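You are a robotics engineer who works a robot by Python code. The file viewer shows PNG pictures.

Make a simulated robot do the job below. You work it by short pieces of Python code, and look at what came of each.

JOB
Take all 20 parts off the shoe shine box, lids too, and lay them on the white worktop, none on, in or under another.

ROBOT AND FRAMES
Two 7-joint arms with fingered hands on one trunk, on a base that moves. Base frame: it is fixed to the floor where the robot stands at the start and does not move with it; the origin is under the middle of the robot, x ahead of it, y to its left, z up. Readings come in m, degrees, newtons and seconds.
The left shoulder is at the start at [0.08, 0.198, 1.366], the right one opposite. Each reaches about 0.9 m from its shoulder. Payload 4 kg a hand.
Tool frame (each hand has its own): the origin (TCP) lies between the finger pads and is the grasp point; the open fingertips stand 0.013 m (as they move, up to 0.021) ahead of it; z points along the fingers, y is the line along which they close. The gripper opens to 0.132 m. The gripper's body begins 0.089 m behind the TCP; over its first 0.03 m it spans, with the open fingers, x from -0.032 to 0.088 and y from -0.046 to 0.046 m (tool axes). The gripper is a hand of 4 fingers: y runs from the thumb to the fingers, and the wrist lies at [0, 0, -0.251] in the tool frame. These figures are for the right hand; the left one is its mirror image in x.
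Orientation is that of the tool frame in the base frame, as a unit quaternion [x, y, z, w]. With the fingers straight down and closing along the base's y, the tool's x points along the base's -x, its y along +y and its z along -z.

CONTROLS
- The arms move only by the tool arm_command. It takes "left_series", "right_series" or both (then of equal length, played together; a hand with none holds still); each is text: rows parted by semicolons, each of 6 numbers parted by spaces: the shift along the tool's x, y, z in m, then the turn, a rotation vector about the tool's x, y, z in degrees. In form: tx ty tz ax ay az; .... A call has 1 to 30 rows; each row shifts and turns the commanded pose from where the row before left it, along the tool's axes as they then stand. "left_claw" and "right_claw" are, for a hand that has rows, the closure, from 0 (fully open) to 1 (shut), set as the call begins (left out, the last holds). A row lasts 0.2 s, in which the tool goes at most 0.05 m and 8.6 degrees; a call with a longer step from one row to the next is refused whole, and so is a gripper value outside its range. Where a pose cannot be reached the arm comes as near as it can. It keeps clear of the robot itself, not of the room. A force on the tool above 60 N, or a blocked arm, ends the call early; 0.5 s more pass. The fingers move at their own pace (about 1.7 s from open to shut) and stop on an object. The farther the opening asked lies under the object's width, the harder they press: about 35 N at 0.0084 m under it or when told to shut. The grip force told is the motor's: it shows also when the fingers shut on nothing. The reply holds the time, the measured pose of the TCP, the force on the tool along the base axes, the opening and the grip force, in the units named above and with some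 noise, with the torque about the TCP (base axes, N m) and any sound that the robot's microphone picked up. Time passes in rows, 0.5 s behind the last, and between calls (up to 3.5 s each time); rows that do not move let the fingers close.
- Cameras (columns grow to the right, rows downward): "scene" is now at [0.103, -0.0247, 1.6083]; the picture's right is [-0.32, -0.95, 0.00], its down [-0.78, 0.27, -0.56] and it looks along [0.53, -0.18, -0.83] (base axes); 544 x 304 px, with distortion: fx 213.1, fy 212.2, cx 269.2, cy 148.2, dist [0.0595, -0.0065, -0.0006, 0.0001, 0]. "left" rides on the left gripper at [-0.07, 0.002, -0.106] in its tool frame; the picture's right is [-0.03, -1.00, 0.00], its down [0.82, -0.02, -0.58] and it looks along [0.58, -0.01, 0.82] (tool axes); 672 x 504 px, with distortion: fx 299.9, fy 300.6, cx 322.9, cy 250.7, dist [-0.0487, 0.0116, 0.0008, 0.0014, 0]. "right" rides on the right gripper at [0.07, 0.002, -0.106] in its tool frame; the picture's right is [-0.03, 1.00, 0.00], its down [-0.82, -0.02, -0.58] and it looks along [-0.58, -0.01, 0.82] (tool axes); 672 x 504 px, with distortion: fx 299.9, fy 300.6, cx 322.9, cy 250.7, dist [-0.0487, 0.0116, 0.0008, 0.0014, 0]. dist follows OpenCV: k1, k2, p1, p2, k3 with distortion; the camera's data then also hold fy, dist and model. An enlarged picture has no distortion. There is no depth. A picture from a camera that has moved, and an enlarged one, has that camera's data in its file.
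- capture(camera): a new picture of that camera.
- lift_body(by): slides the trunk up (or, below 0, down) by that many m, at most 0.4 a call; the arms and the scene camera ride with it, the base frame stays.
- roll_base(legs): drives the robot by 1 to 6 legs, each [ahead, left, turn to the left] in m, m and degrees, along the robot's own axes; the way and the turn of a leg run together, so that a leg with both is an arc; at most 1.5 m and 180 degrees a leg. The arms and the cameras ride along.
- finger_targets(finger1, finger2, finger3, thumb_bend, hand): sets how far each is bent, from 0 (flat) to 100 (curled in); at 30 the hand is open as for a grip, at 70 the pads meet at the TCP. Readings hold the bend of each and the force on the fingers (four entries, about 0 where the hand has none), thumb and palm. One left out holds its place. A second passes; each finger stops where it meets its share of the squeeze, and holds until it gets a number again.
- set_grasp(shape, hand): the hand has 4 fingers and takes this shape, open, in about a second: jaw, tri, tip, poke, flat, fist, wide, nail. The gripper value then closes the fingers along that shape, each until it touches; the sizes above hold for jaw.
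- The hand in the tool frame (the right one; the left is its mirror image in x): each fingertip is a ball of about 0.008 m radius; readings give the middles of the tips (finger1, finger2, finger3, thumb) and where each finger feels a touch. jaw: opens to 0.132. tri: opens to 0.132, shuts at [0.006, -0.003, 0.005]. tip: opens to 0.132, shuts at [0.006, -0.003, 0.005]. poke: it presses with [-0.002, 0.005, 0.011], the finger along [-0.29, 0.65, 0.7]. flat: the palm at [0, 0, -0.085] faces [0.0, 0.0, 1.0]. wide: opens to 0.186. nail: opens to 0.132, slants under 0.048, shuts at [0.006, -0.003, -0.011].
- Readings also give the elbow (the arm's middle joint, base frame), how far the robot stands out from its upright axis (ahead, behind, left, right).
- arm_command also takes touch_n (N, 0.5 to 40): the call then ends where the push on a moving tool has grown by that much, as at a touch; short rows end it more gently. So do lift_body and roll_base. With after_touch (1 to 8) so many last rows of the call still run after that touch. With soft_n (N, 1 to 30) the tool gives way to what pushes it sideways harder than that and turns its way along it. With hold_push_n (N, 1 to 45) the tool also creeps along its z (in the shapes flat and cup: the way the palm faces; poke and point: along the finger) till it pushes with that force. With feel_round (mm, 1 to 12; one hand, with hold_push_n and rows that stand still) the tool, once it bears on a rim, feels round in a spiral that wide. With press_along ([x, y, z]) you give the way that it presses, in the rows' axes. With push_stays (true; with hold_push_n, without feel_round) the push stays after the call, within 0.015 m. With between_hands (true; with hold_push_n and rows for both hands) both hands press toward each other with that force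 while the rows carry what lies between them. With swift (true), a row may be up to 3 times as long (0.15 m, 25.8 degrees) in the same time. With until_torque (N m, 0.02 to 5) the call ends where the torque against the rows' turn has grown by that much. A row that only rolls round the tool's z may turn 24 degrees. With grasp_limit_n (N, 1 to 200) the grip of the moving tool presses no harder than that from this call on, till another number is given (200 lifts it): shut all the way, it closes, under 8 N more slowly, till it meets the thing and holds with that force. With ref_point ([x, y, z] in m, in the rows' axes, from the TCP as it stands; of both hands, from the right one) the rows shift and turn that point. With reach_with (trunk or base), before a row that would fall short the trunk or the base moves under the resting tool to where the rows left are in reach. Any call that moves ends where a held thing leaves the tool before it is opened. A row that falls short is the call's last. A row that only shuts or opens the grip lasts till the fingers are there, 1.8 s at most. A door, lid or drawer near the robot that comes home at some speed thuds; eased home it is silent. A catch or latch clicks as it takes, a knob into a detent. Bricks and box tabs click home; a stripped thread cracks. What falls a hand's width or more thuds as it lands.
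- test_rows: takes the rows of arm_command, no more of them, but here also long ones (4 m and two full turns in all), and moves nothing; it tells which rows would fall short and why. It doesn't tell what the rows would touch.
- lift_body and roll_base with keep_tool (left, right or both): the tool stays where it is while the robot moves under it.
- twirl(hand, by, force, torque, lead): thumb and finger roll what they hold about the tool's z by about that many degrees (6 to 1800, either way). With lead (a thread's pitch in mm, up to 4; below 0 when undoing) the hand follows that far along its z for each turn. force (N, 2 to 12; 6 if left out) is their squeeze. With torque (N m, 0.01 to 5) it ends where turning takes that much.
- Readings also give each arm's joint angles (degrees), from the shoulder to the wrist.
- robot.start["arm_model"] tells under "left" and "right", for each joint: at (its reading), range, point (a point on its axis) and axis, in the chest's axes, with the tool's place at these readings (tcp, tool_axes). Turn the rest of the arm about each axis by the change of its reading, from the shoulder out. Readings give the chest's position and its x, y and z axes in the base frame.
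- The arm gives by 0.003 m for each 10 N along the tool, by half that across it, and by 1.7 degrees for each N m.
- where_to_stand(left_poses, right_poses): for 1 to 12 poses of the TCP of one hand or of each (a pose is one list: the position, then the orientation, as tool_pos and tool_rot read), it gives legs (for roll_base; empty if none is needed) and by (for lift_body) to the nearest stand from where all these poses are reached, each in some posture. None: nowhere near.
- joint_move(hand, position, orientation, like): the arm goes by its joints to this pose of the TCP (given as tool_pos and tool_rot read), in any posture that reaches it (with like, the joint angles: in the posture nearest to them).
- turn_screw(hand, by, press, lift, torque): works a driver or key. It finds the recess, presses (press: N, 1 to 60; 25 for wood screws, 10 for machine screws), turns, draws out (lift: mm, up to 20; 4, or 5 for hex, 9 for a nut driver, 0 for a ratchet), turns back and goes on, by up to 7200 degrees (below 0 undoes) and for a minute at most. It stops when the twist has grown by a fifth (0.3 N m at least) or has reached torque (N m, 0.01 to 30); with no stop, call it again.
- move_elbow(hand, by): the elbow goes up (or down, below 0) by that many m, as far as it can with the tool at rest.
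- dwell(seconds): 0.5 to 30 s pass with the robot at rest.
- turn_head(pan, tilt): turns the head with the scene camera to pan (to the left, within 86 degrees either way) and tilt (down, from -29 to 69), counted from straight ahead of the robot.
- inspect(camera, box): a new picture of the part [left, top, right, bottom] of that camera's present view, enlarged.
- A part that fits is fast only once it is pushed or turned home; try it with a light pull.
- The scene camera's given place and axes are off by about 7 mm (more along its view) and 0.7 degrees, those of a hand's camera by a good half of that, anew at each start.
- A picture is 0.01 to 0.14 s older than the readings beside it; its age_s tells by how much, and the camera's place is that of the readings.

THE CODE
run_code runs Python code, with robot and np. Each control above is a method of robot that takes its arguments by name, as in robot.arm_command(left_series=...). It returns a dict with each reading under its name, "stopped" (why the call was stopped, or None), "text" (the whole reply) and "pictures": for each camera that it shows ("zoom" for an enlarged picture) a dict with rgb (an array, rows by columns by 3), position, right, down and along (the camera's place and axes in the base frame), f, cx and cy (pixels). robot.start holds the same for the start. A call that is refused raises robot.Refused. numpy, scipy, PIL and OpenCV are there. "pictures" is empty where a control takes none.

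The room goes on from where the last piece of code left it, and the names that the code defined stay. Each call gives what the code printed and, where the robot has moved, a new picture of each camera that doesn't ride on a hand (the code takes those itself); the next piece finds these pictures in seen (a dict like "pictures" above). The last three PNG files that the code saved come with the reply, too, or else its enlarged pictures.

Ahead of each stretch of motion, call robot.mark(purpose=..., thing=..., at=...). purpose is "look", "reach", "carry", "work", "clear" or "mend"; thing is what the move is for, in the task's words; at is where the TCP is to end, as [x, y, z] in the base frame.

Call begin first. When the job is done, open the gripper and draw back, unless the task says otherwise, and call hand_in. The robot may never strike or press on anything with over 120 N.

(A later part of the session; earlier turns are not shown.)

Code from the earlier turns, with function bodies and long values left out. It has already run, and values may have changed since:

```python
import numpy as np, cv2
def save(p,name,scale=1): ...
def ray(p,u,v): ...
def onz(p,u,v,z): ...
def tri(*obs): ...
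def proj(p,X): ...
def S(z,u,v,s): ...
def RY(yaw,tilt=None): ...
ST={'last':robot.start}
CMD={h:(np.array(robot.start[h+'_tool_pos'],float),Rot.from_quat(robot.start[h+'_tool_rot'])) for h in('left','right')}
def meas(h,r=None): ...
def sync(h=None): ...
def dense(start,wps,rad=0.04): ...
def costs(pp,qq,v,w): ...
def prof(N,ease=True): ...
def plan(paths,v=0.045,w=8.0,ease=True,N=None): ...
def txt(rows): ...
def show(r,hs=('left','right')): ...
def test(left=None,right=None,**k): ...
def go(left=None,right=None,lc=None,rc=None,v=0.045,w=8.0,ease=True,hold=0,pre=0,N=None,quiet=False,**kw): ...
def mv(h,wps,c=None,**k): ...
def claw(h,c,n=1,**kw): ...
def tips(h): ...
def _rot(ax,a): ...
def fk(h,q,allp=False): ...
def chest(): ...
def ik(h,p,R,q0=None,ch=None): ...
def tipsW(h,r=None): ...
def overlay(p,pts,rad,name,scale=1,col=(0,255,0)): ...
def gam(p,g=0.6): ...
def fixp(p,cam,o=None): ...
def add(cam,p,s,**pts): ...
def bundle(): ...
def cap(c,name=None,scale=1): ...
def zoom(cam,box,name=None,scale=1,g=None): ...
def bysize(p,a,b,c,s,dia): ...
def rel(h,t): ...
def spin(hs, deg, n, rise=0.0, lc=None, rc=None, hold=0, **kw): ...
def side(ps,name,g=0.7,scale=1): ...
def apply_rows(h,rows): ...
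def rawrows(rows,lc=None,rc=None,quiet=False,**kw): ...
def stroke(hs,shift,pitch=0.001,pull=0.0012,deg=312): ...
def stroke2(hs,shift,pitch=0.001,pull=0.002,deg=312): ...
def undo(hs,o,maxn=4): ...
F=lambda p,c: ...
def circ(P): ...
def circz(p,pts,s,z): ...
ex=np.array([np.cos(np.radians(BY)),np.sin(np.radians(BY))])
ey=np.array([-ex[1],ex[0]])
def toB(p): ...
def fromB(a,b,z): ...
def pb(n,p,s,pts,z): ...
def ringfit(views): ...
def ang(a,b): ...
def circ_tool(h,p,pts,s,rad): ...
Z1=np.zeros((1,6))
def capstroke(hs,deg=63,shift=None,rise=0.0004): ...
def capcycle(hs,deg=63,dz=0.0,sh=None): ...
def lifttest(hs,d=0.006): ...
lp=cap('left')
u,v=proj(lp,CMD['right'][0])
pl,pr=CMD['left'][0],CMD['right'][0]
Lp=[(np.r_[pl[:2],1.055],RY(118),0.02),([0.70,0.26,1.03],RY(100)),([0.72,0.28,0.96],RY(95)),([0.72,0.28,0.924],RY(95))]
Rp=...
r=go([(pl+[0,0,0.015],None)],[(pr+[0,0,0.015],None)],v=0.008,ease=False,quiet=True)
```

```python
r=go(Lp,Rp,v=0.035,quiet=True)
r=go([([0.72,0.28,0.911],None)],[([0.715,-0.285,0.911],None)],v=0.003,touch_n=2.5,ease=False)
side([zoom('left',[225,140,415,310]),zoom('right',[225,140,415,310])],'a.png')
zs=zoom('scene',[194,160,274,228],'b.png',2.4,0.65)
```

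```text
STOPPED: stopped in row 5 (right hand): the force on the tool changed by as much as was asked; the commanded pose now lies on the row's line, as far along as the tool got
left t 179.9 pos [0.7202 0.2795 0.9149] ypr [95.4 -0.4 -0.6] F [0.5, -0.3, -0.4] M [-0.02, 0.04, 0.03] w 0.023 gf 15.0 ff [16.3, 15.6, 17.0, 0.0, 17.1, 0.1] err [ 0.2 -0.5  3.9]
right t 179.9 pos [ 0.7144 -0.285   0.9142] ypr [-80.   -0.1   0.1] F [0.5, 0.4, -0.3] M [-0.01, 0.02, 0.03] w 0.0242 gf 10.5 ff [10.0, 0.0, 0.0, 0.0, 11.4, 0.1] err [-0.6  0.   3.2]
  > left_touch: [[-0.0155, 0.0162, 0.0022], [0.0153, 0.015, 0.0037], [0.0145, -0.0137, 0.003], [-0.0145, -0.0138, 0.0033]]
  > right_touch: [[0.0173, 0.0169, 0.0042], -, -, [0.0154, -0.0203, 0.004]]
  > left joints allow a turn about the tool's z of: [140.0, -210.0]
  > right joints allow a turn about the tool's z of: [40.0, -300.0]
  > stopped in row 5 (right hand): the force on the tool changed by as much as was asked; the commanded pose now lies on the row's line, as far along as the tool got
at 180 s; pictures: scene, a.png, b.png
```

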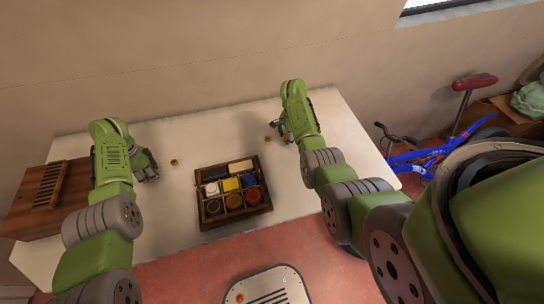

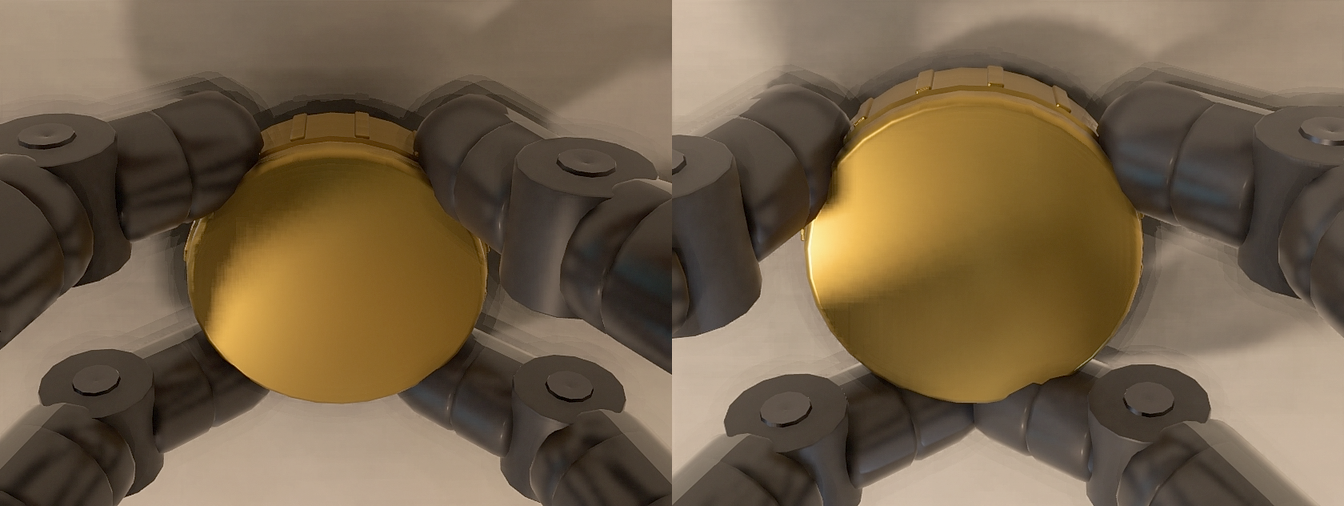

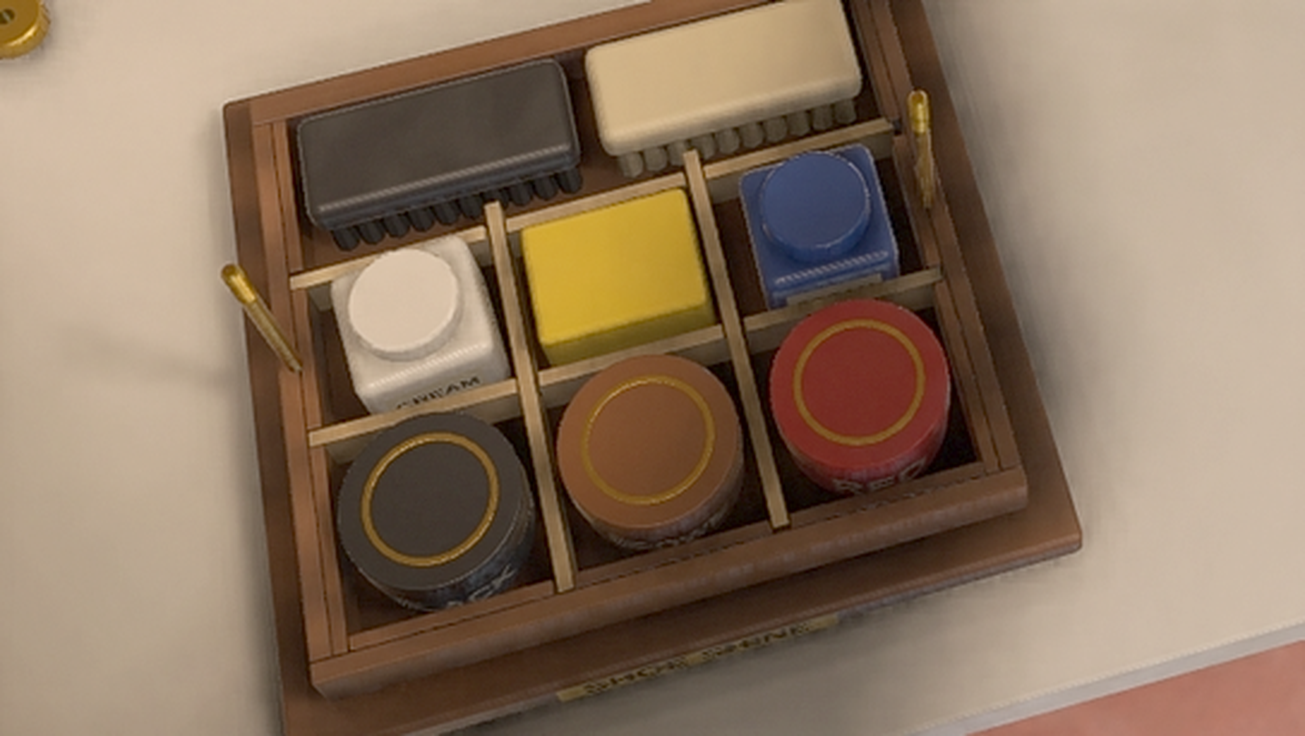

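```python
wn=[(349,305),(402,251),(458,297),(402,346),(364,268),(443,266)];bn=[(762,205),(815,152),(868,197),(815,246),(778,168),(852,165)]
for z in (0.958,0.96): print(circz(zs,wn,2.4,z),circz(zs,bn,2.4,z))
NW=np.r_[circz(zs,wn,2.4,0.96)[0],0];NB=np.r_[circz(zs,bn,2.4,0.96)[0],0]
robot.mark(purpose='clear',thing='caps of both cream jars',at=[0.72,0.28,0.95])
r=rawrows({'left':Z1,'right':Z1},0.62,0.6,quiet=True)
robot.mark(purpose='reach',thing='both cream jars',at=[float(NW[0]),float(NW[1]),0.962])
pl,pr=CMD['left'][0],CMD['right'][0]
Lp=[(np.r_[pl[:2],1.0],RY(95),0.05),(NW+[0.02,0.03,1.055],RY(88)),(NW+[0,0,1.04],RY(87),0.015),(NW+[0,0,1.0],RY(87))]
Rp=[(np.r_[pr[:2],1.0],RY(-80),0.05),(NB+[0.02,-0.03,1.055],RY(-92)),(NB+[0,0,1.04],RY(-93),0.015),(NB+[0,0,1.0],RY(-93))]
test(Lp,Rp)
r=go(Lp,Rp)
zl=zoom('left',[245,120,405,260],'a.png',1.5,0.65);zr=zoom('right',[240,115,400,255],'b.png',1.5,0.65)
```

```text
(array([0.5621, 0.0661]), np.float64(0.0170437157113793), np.float64(0.0009612910159308048)) (array([ 0.5543, -0.0704]), np.float64(0.01736591802709276), np.float64(0.0002967657005795987))
(array([0.5611, 0.0658]), np.float64(0.016995247302623254), np.float64(0.0009585573252965211)) (array([ 0.5533, -0.0703]), np.float64(0.017316533349020082), np.float64(0.00029592176716616847))
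rows 10 every row is in reach
left fingertips at the last pose, as now bent (base frame): [[0.529, 0.087, 0.996], [0.527, 0.051, 0.996], [0.594, 0.047, 0.996], [0.595, 0.084, 0.996]]
right fingertips at the last pose, as now bent (base frame): [[0.589, -0.053, 0.995], [0.586, -0.089, 0.995], [0.518, -0.085, 0.995], [0.52, -0.049, 0.995]]
left t 184.2 pos [0.5608 0.0684 1.0018] ypr [86.8  0.2  0.2] F [-0.3, -0.5, -0.4] M [0.02, -0.03, 0.0] w 0.0514 gf 0.1 ff [0.1, 0.0, 0.0, 0.0, 0.1, 0.0] err [-0.3  2.6  1.8]
right t 184.2 pos [ 0.5545 -0.0688  1.0027] ypr [-92.9  -0.1   0.2] F [-0.4, -0.2, -0.2] M [0.02, 0.01, 0.03] w 0.0529 gf 0.0 ff [0.1, 0.0, 0.0, 0.0, 0.1, 0.0] err [1.2 1.5 2.7]
  > left joints allow a turn about the tool's z of: [140.0, -230.0]
  > right joints allow a turn about the tool's z of: [40.0, -330.0]
at 184 s; pictures: scene, a.png, b.png
```

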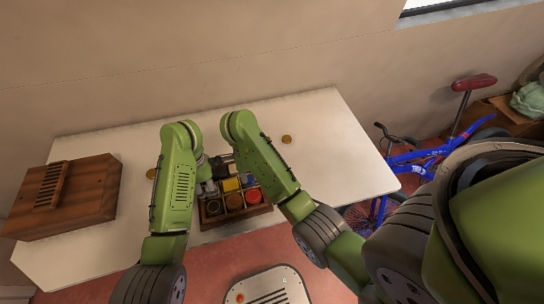

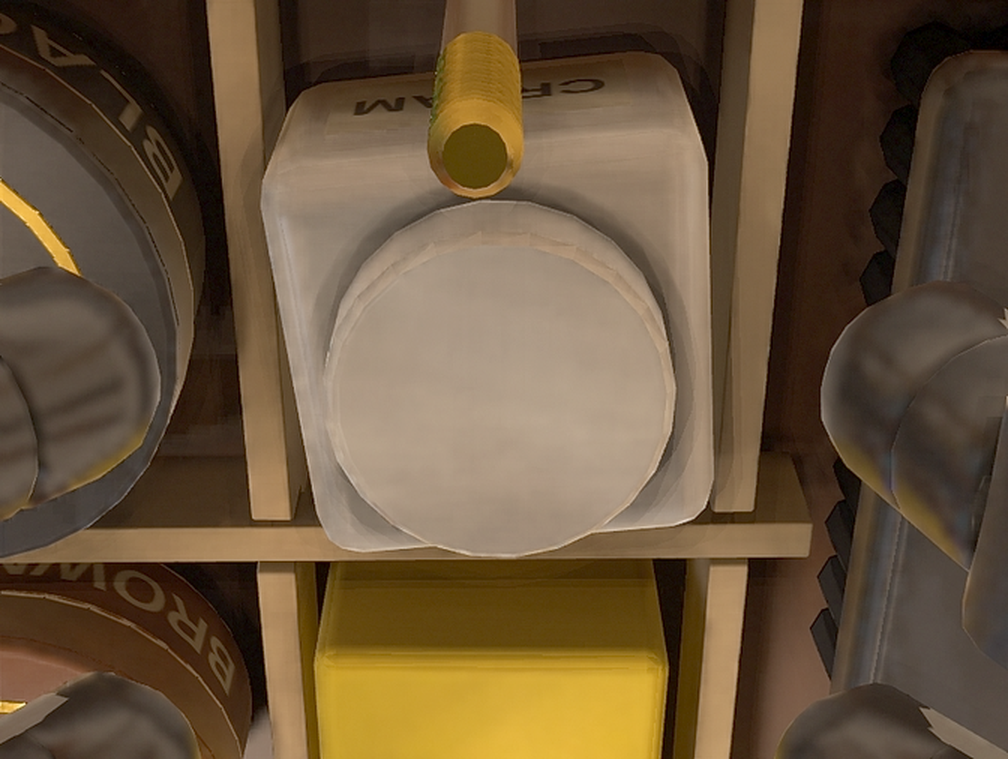

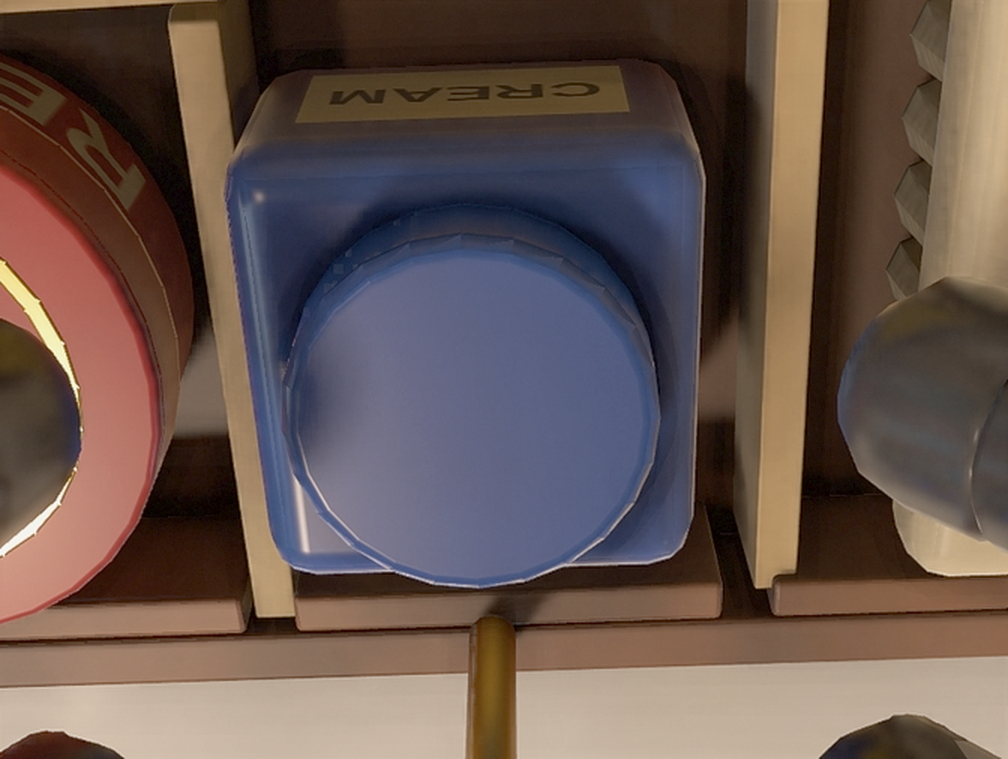

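```python
w=ringfit([(zs,2.4,wn),(zl,1.5,[(338,395),(668,395),(500,248),(505,552),(385,285),(620,288),(385,505),(622,505)])]);print(w)
b=ringfit([(zs,2.4,bn),(zr,1.5,[(299,415),(650,415),(472,254),(478,578),(348,300),(600,300),(352,532),(600,532)])]);print(b)
print('rear div right end',tri(S(zr,797,572,1.5),S(zs,887,119,2.4)),'front div right end',tri(S(zr,293,617,1.5),S(zs,939,268,2.4)))
print('jar width',np.linalg.norm(onz(*S(zr,228,180,1.5),0.945)-onz(*S(zr,706,172,1.5),0.945)))
```

```text
(array([0.5602, 0.0665, 0.9602, 0.0169]), array([-0.0015,  0.0676]), np.float64(0.0014956924738734508))
(array([ 0.554 , -0.0698,  0.9576,  0.0172]), array([-0.0004, -0.0688]), np.float64(0.0008744272823250007))
rear div right end (array([ 0.5897, -0.1044,  0.9297]), [0.0003, 0.0003]) front div right end (array([ 0.5279, -0.1044,  0.9332]), [0.0006, 0.0006])
jar width 0.045959797677214705
at 184 s; pictures: none, as the robot has not moved
```

```python
def trim(h,k=0.5):
    p,R=meas(h);CMD[h]=(CMD[h][0]+k*(p-CMD[h][0]),CMD[h][1])
trim('left',0.3);trim('right',0.6)
NW=np.array([0.5603,0.0668,0.9615]);NB=np.array([0.5538,-0.0700,0.9612])
r=go([(NW,RY(87))],[(NB,RY(-93))],lc=0.68,rc=0.68,v=0.02,touch_n=6,hold=1)
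r=rawrows({'left':np.zeros((3,6)),'right':np.zeros((3,6))},1.0,1.0,grasp_limit_n=12);tips('left');tips('right')
side([zoom('left',[225,140,415,310]),zoom('right',[225,140,415,310])],'a.png')
```

```text
left t 186.4 pos [0.5588 0.0669 0.9643] ypr [86.9  0.5 -0.2] F [-0.3, -0.4, 3.1] M [-0.06, -0.09, 0.04] w 0.0415 gf 0.1 ff [0.0, 0.0, 3.4, 0.0, 0.0, 0.0] err [-1.5  0.1  2.8]
right t 186.4 pos [ 0.5529 -0.0701  0.9607] ypr [-93.3   0.    0.3] F [0.2, -0.3, 0.0] M [0.01, -0.02, 0.03] w 0.0416 gf 0.0 ff [0.1, 0.0, 0.1, 0.1, 0.0, 0.0] err [-0.9 -0.1 -0.5]
  > left_touch: [-, -, [0.0174, -0.0285, 0.0136], -]
  > left joints allow a turn about the tool's z of: [150.0, -220.0]
  > right joints allow a turn about the tool's z of: [30.0, -340.0]
left t 188.1 pos [0.5604 0.0657 0.9658] ypr [86.9  0.5 -0.3] F [2.3, -1.4, 3.9] M [-0.05, -0.06, 0.03] w 0.0268 gf 8.3 ff [0.0, 0.0, 4.9, 0.0, 0.0, 0.0] err [ 0.1 -1.1  4.3]
right t 188.1 pos [ 0.5536 -0.0689  0.9624] ypr [-93.3   0.1   0.2] F [-1.3, 0.2, 4.1] M [-0.04, 0.03, -0.02] w 0.032 gf 11.5 ff [10.4, 9.2, 13.0, 0.1, 7.8, 0.0] err [-0.2  1.1  1.2]
  > left_mean force: [0.97, -0.01, 3.44]
  > left_touch: [-, -, [0.0143, -0.0131, 0.0131], -]
  > right_mean force: [0.3, -0.1, 3.01]
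  > right_touch: [[0.0149, 0.0222, 0.0132], [-0.0196, 0.0228, 0.0134], [-0.018, -0.0226, 0.0133], [0.0218, -0.024, 0.0135]]
  > left joints allow a turn about the tool's z of: [150.0, -220.0]
  > right joints allow a turn about the tool's z of: [30.0, -340.0]
left tip w 0.0268 [[-0.018, 0.0255, 0.0053], [0.0184, 0.021, 0.0047], [0.0177, -0.0153, 0.0052], [-0.0188, -0.0217, 0.0052]] [60.0, 62.0, 66.0, 61.0]
right tip w 0.032 [[0.0181, 0.0225, 0.0052], [-0.0184, 0.023, 0.0044], [-0.0182, -0.025, 0.0054], [0.0185, -0.0221, 0.0043]] [61.0, 61.0, 60.0, 61.0]
at 188 s; pictures: scene, a.png
```

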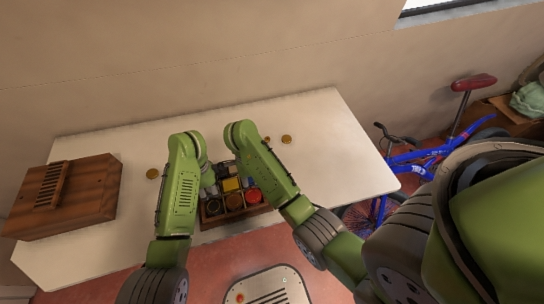

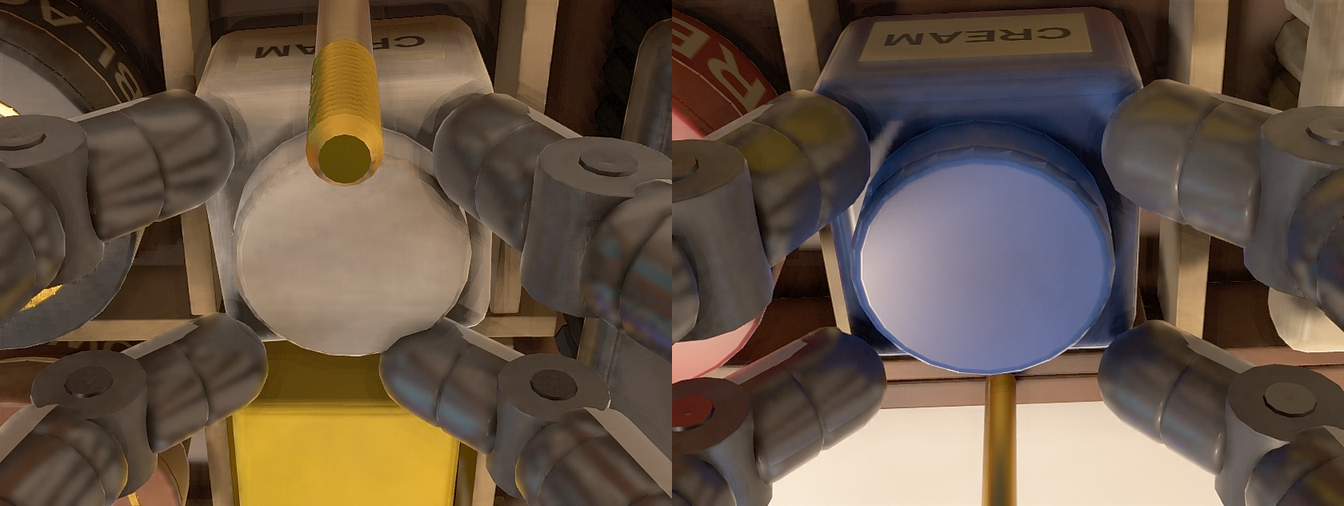

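```python
robot.mark(purpose='mend',thing='both cream jars',at=[float(x) for x in fromB(0.0045,0.0676,0.952)])
E=np.r_[ex,0];Eb=np.r_[ey,0]
r=go([(CMD['left'][0]+0.006*E,None)],[(CMD['right'][0]+0.0055*E,None)],v=0.003,hold=1);tips('left');tips('right')
zl=zoom('left',[225,125,415,295],'a.png',1.5,0.65);zr=zoom('right',[225,125,415,295],'b.png',1.5,0.65)
```

```text
left t 189.2 pos [0.5646 0.067  0.962 ] ypr [86.9  0.2  0.2] F [-1.0, 0.7, 1.5] M [0.03, 0.02, 0.01] w 0.0193 gf 8.1 ff [7.7, 3.4, 6.1, 0.0, 5.7, 0.1] err [-1.7  0.5  0.5]
right t 189.2 pos [ 0.5559 -0.0689  0.9626] ypr [-93.4  -0.1  -0.2] F [-4.6, -0.6, 5.8] M [-0.07, 0.16, -0.09] w 0.032 gf 11.9 ff [10.3, 8.4, 15.0, 0.1, 9.1, 0.0] err [-3.4  1.4  1.4]
  > left_touch: [[-0.0152, 0.0144, 0.0051], [0.0135, 0.0088, 0.003], [0.0127, -0.0041, 0.0051], [-0.0161, -0.0111, 0.0051]]
  > right_touch: [[0.0144, 0.0208, 0.0134], [-0.0195, 0.0216, 0.0142], [-0.0181, -0.0244, 0.0144], [0.0214, -0.025, 0.0127]]
  > left joints allow a turn about the tool's z of: [150.0, -220.0]
  > right joints allow a turn about the tool's z of: [30.0, -330.0]
left tip w 0.0193 [[-0.0183, 0.0177, 0.0035], [0.0181, 0.0103, 0.0031], [0.0178, -0.0071, 0.003], [-0.0185, -0.0143, 0.0034]] [65.0, 69.0, 71.0, 64.0]
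right tip w 0.032 [[0.0176, 0.0219, 0.0052], [-0.0184, 0.023, 0.0044], [-0.0183, -0.0247, 0.0052], [0.0185, -0.0221, 0.0043]] [61.0, 61.0, 60.0, 60.0]
at 189 s; pictures: scene, a.png, b.png
```

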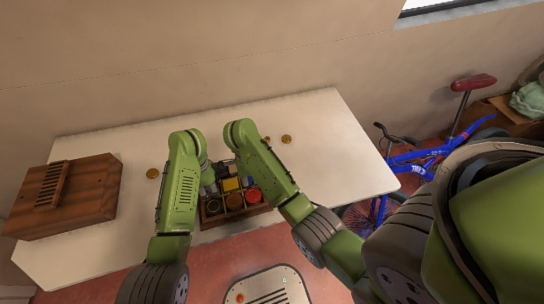

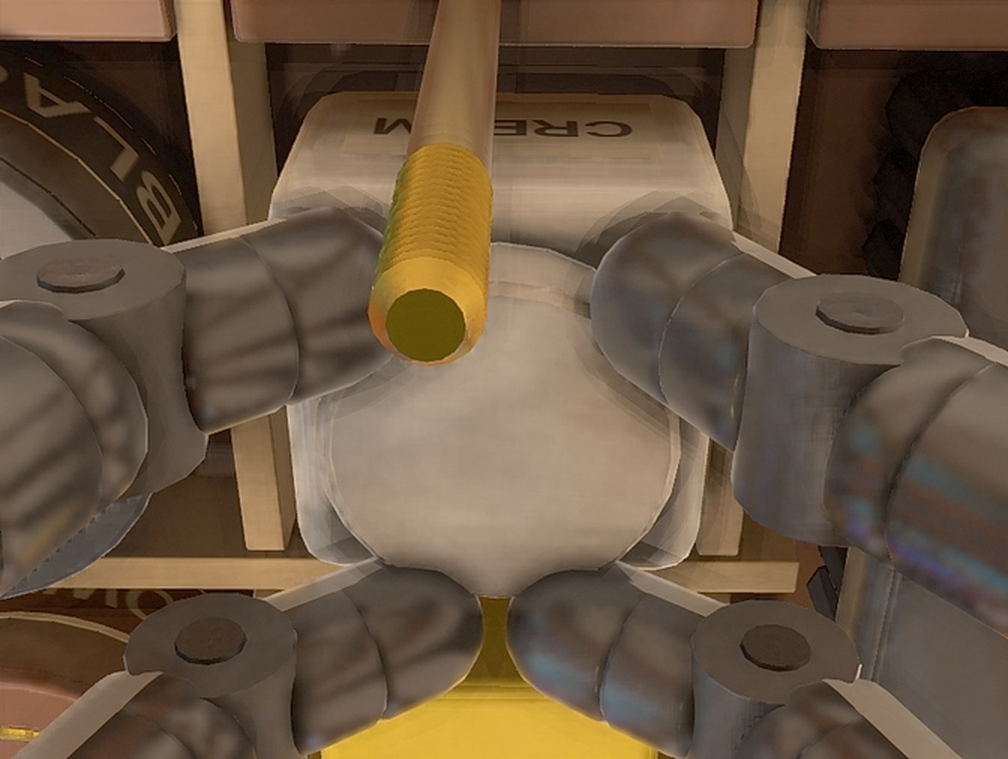

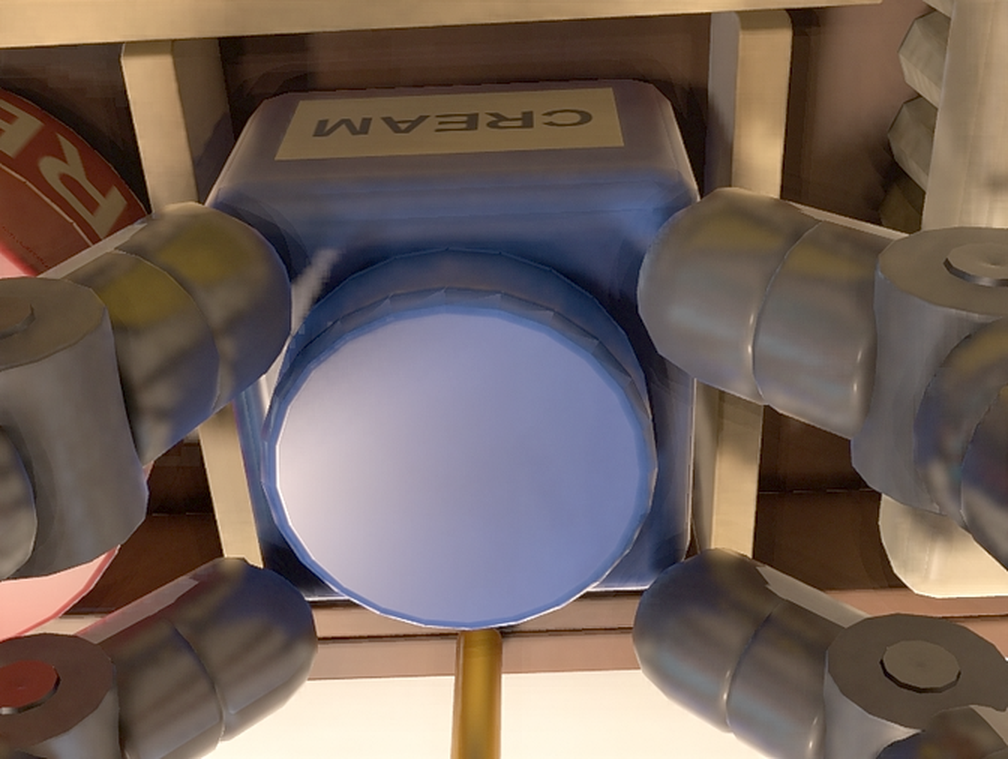

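```python
r=go([(CMD['left'][0]+[0,0,0.0003],None)],[(CMD['right'][0]-0.003*E+[0,0,0.0022],None)],v=0.003,hold=5);tips('left');tips('right')
side([zoom('left',[225,140,415,310]),zoom('right',[225,140,415,310])],'a.png')
```

```text
left t 190.7 pos [0.5664 0.067  0.9639] ypr [86.8  0.3  0.2] F [0.1, 0.0, 0.5] M [0.0, 0.0, 0.01] w 0.0189 gf 8.5 ff [6.9, 3.0, 5.7, 0.0, 5.0, 0.0] err [0.1 0.5 2.1]
right t 190.7 pos [ 0.5558 -0.0695  0.9616] ypr [-93.2  -0.2   0. ] F [0.2, -0.5, -1.0] M [0.01, -0.02, 0.05] w 0.0318 gf 12.1 ff [11.0, 8.8, 12.6, 0.2, 8.0, 0.0] err [-0.5  0.6 -1.8]
  > left_mean force: [-0.14, -0.34, 0.01]
  > left_touch: [[-0.0152, 0.0135, 0.0034], [0.0128, 0.0077, 0.0033], [0.0136, -0.0047, 0.0061], [-0.0147, -0.0099, 0.0042]]
  > right_mean force: [-0.24, 0.2, -0.54]
  > right_touch: [[0.0152, 0.0222, 0.0141], [-0.0193, 0.0219, 0.0136], [-0.0182, -0.024, 0.014], [0.022, -0.0246, 0.0132]]
  > left joints allow a turn about the tool's z of: [150.0, -220.0]
  > right joints allow a turn about the tool's z of: [30.0, -330.0]
left tip w 0.0189 [[-0.0185, 0.0173, 0.0029], [0.0181, 0.0103, 0.0031], [0.0178, -0.0071, 0.003], [-0.0185, -0.0143, 0.0034]] [65.0, 70.0, 71.0, 64.0]
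right tip w 0.0318 [[0.0183, 0.0231, 0.0051], [-0.0184, 0.023, 0.0044], [-0.0183, -0.0247, 0.0052], [0.0185, -0.0221, 0.0043]] [61.0, 61.0, 60.0, 60.0]
at 191 s; pictures: scene, a.png
```

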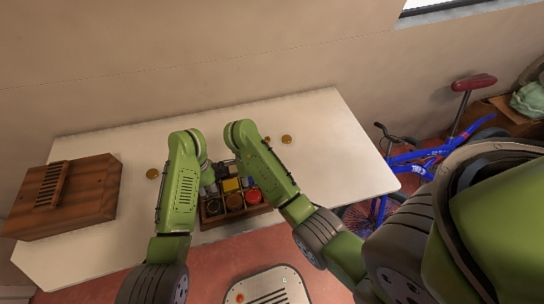

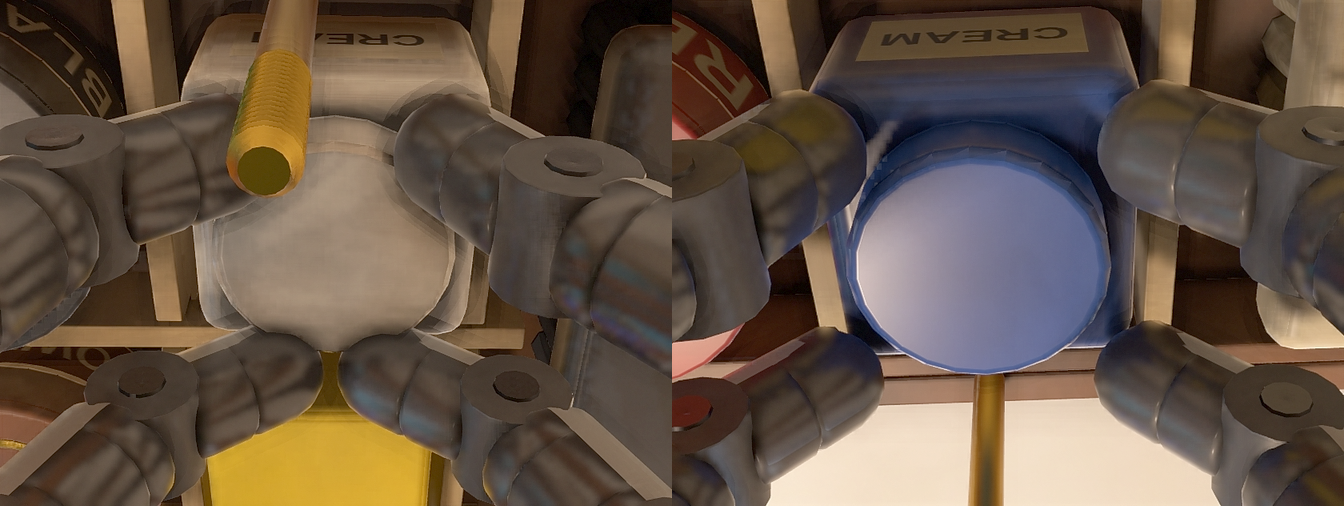

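```python
robot.mark(purpose='carry',thing='both cream jars',at=[0.63,0.31,0.948])
r=go([(CMD['left'][0]+[0,0,0.014],None)],[(CMD['right'][0]+[0,0,0.014],None)],v=0.005,hold=3);tips('left');tips('right')
side([zoom('left',[225,140,415,310]),zoom('right',[225,140,415,310])],'a.png')
zs=zoom('scene',[194,160,274,228],'b.png',2,0.65)
```

```text
left t 192.4 pos [0.5666 0.0657 0.9762] ypr [86.8  0.3  0.2] F [0.3, -0.1, -0.9] M [0.01, 0.0, -0.01] w 0.019 gf 11.5 ff [10.9, 4.9, 8.4, 0.1, 7.3, 0.1] err [ 0.3 -0.8  0.4]
right t 192.4 pos [ 0.5568 -0.0698  0.9771] ypr [-93.2  -0.2   0. ] F [0.0, -0.3, -1.0] M [0.01, 0.01, 0.02] w 0.0318 gf 12.0 ff [11.0, 8.7, 12.3, 0.0, 8.1, 0.1] err [ 0.5  0.3 -0.3]
  > left_mean force: [-0.2, -0.22, -0.53]
  > left_touch: [[-0.0135, 0.0142, 0.0062], [0.0129, 0.0071, 0.0055], [0.0135, -0.0049, 0.0068], [-0.0156, -0.0101, 0.0036]]
  > right_mean force: [0.05, -0.1, -0.98]
  > right_touch: [[0.0153, 0.0217, 0.014], [-0.0204, 0.0223, 0.0136], [-0.0185, -0.0244, 0.0138], [0.0216, -0.0258, 0.013]]
  > left joints allow a turn about the tool's z of: [150.0, -230.0]
  > right joints allow a turn about the tool's z of: [40.0, -330.0]
left tip w 0.019 [[-0.0185, 0.0173, 0.0029], [0.0177, 0.0096, 0.0013], [0.0178, -0.0071, 0.003], [-0.0185, -0.0143, 0.0034]] [65.0, 70.0, 71.0, 64.0]
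right tip w 0.0318 [[0.0183, 0.0231, 0.0051], [-0.0184, 0.023, 0.0044], [-0.0183, -0.0247, 0.0052], [0.0185, -0.0221, 0.0043]] [61.0, 61.0, 60.0, 60.0]
at 192 s; pictures: scene, a.png, b.png
```

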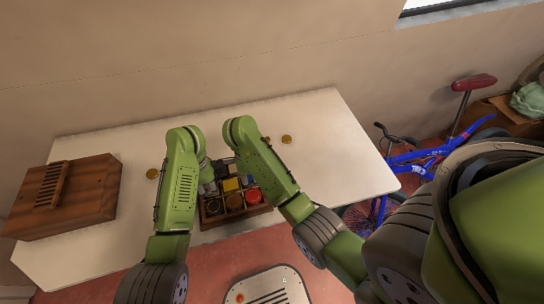

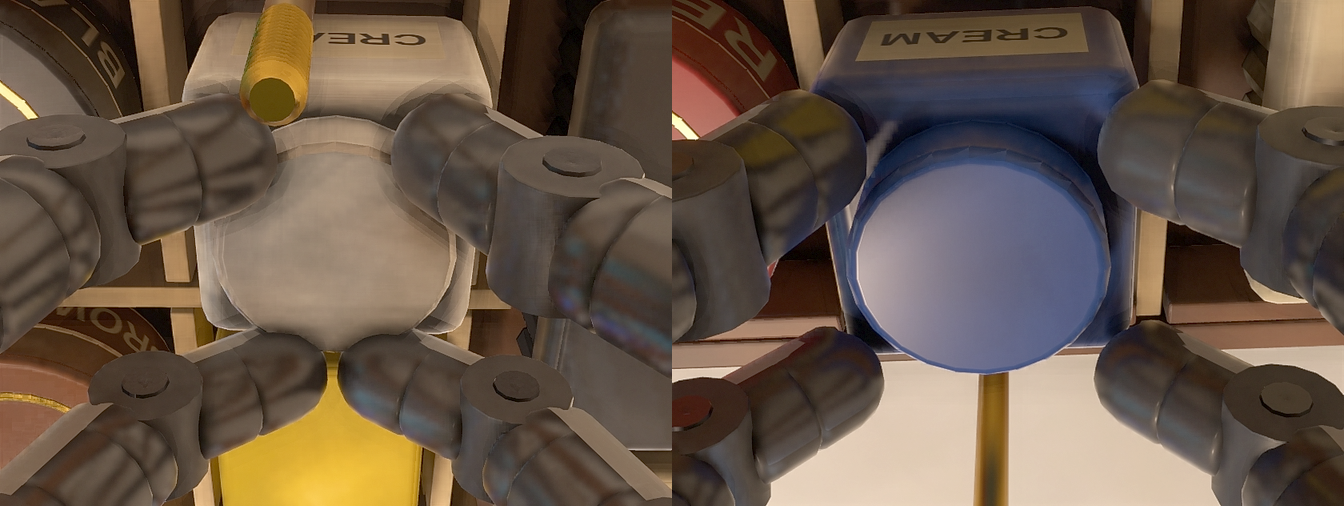

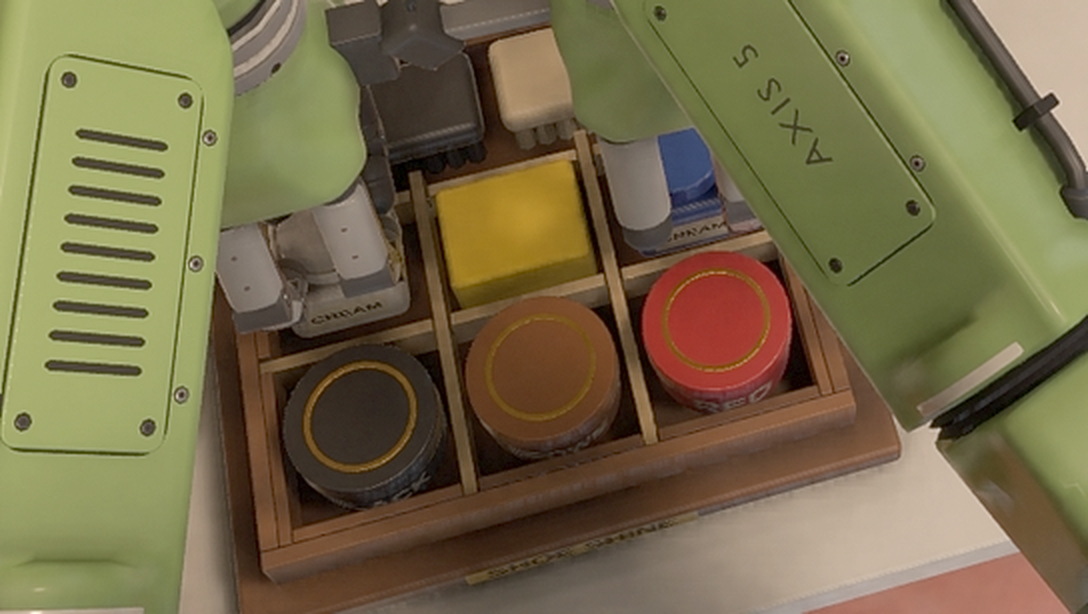

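```python
pl,pr=CMD['left'][0],CMD['right'][0]
Lp=[(np.r_[pl[:2],1.02],None,0.015),([0.665,0.07,1.025],None,0.025),([0.645,0.30,1.0],None),([0.635,0.315,0.975],None,0.015),([0.635,0.315,0.955],None)]
Rp=[(np.r_[pr[:2],1.02],None,0.015),([0.655,-0.08,1.025],None,0.025),([0.685,-0.355,1.0],None),([0.685,-0.37,0.975],None,0.015),([0.685,-0.37,0.956],None)]
test(Lp,Rp,v=0.03)
r=go(Lp,Rp,v=0.03)
r=go([([0.635,0.315,0.943],None)],[([0.685,-0.37,0.944],None)],v=0.003,touch_n=2.5,ease=False)
side([zoom('left',[205,110,435,310]),zoom('right',[205,110,435,310])],'a.png')
zs=zoom('scene',[194,153,274,228],'b.png',2.4,0.65)
```

```text
rows 17 every row is in reach
left fingertips at the last pose, as now bent (base frame): [[0.62, 0.334, 0.952], [0.625, 0.298, 0.953], [0.642, 0.297, 0.952], [0.651, 0.333, 0.952]]
right fingertips at the last pose, as now bent (base frame): [[0.707, -0.354, 0.95], [0.705, -0.39, 0.95], [0.658, -0.387, 0.95], [0.663, -0.35, 0.951]]
left t 196.3 pos [0.6353 0.3149 0.9543] ypr [86.8  0.3  0.2] F [-0.4, -0.1, -0.3] M [0.0, 0.01, 0.01] w 0.0191 gf 12.5 ff [11.7, 4.5, 9.5, 0.0, 7.5, 0.0] err [ 0.3 -0.1 -0.7]
right t 196.3 pos [ 0.6827 -0.3704  0.9543] ypr [-93.2   0.    0. ] F [-0.1, 0.3, -0.6] M [0.01, -0.05, -0.02] w 0.0322 gf 12.2 ff [10.0, 8.4, 11.2, 0.0, 7.9, 0.0] err [-2.3 -0.4 -1.7]
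  > left_touch: [[-0.0138, 0.0144, 0.006], [0.0129, 0.0075, 0.0047], [0.0134, -0.0047, 0.0077], [-0.0145, -0.0101, 0.0043]]
  > right_touch: [[0.0152, 0.0219, 0.014], [-0.0204, 0.0219, 0.0136], [-0.0166, -0.0246, 0.0147], [0.0219, -0.0244, 0.0119]]
  > left joints allow a turn about the tool's z of: [120.0, -240.0]
  > right joints allow a turn about the tool's z of: [50.0, -300.0]
STOPPED: stopped in row 5 (left hand): the force on the tool changed by as much as was asked; the commanded pose now lies on the row's line, as far along as the tool got
left t 197.8 pos [0.6351 0.3138 0.9494] ypr [86.8  0.3  0.2] F [0.1, -0.2, -0.2] M [-0.04, 0.02, -0.01] w 0.0178 gf 12.0 ff [12.7, 5.4, 10.9, 0.0, 9.1, 0.0] err [ 0.1 -1.2  6.4]
right t 197.8 pos [ 0.6843 -0.3701  0.9481] ypr [-93.2  -0.2   0. ] F [0.2, 0.3, -1.5] M [0.01, 0.02, 0.03] w 0.0322 gf 12.3 ff [9.9, 8.5, 11.1, 0.1, 7.6, 0.1] err [-0.7 -0.1  4.1]
  > left_touch: [[-0.014, 0.0144, 0.007], [0.0137, 0.0068, 0.0062], [0.0135, -0.0037, 0.0081], [-0.0151, -0.0102, 0.004]]
  > right_touch: [[0.0151, 0.0227, 0.0142], [-0.02, 0.0213, 0.0142], [-0.0163, -0.0232, 0.0139], [0.0217, -0.0242, 0.0123]]
  > left joints allow a turn about the tool's z of: [120.0, -240.0]
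  > right joints allow a turn about the tool's z of: [50.0, -300.0]
  > stopped in row 5 (left hand): the force on the tool changed by as much as was asked; the commanded pose now lies on the row's line, as far along as the tool got
at 198 s; pictures: scene, a.png, b.png
```

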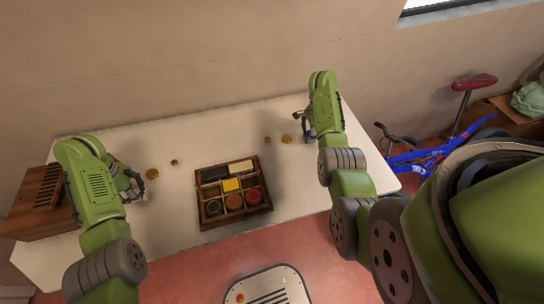

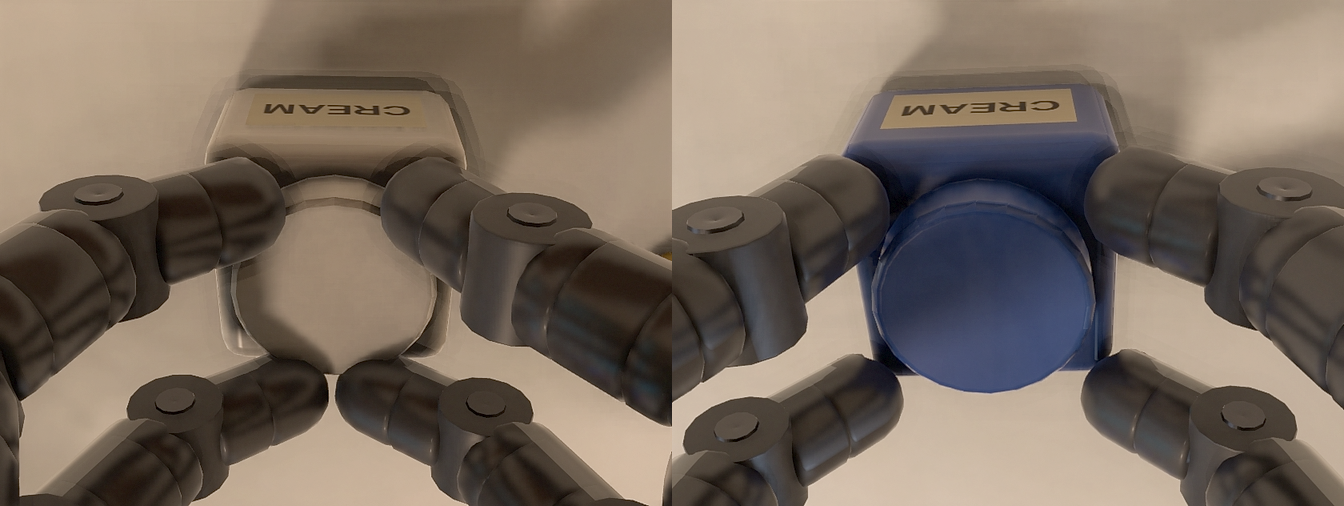

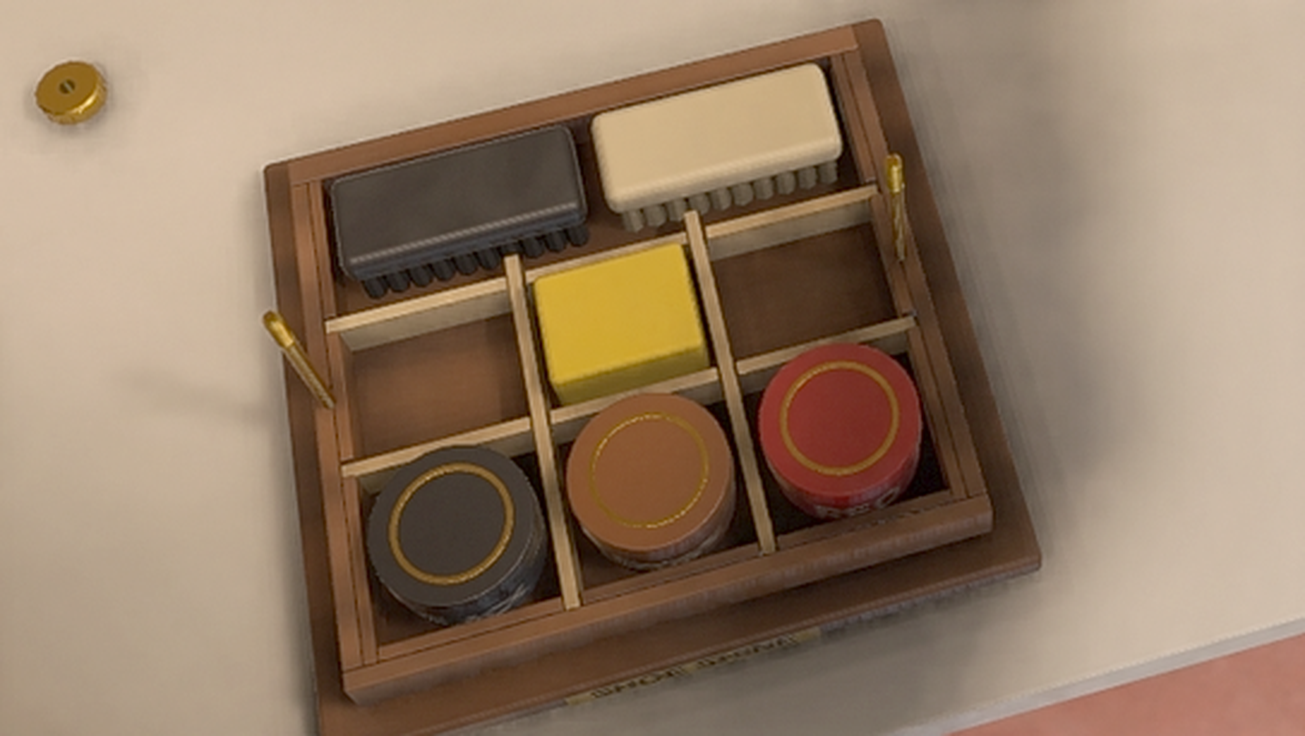

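```python
TR={'black':[(391,528),(455,466),(514,520),(449,582),(410,484),(497,562)],'brown':[(591,473),(652,416),(708,468),(648,526),(609,432),(692,508)],'red':[(783,422),(842,364),(898,416),(839,473),(800,381),(882,457)]}
TIN={}
for n,p in TR.items(): c,r_,e=circz(zs,p,2.4,0.9468);TIN[n]=np.r_[c,0];print(n,c,toB(c),r_,e)
robot.mark(purpose='clear',thing='both cream jars',at=[0.635,0.315,1.0])
r=rawrows({'left':Z1,'right':np.array([[0,0,0.0,0,0,0]])},0.52,0.52,quiet=True)
robot.mark(purpose='reach',thing='lid of the black tin',at=[float(TIN['black'][0]),float(TIN['black'][1]),0.95])
pl,pr=CMD['left'][0],CMD['right'][0]
T=TIN['black']
Lp=[(np.r_[pl[:2],1.02],RY(87),0.04),(T+[0.01,0.05,1.06],RY(87)),(T+[0,0,1.04],RY(87),0.015),(T+[0,0,0.99],RY(87))]
Rp=[(np.r_[pr[:2],1.01],None,0.03),([0.60,-0.30,1.04],RY(-60))]
test(Lp,Rp)
r=go(Lp,Rp,lc=0.46,hold=1)
zl=zoom('left',[215,100,435,300],'a.png',1.5,0.65)
```

```text
black [0.4979 0.0705] [-0.064   0.0683] 0.02119559650000229 0.0006949641683696266
brown [0.4949 0.0015] [-0.0633 -0.0009] 0.020507101596254084 0.0005149699971756343
red [ 0.4922 -0.0677] [-0.0622 -0.0701] 0.02056203223045306 0.0003581323833637892
rows 11 every row is in reach
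left fingertips at the last pose, as now bent (base frame): [[0.459, 0.092, 0.984], [0.458, 0.056, 0.984], [0.537, 0.052, 0.984], [0.538, 0.088, 0.984]]
right fingertips at the last pose, as now bent (base frame): [[0.624, -0.265, 1.035], [0.643, -0.296, 1.035], [0.573, -0.337, 1.036], [0.555, -0.305, 1.035]]
left t 202.8 pos [0.4986 0.0704 0.9905] ypr [86.8 -0.3  0. ] F [-0.1, -0.2, 0.3] M [-0.01, -0.03, -0.03] w 0.0708 gf 0.1 ff [0.0, 0.0, 0.0, 0.0, 0.0, 0.0] err [ 0.7 -0.1  0.5]
right t 202.8 pos [ 0.5969 -0.3016  1.0411] ypr [-60.   -0.1   0.3] F [0.6, 0.5, 1.0] M [-0.02, 0.0, 0.01] w 0.0639 gf 0.1 ff [0.0, 0.0, 0.0, 0.0, 0.1, 0.0] err [-3.1 -1.6  1.1]
  > left joints allow a turn about the tool's z of: [150.0, -220.0]
  > right joints allow a turn about the tool's z of: [110.0, -260.0]
at 203 s; pictures: scene, a.png
```

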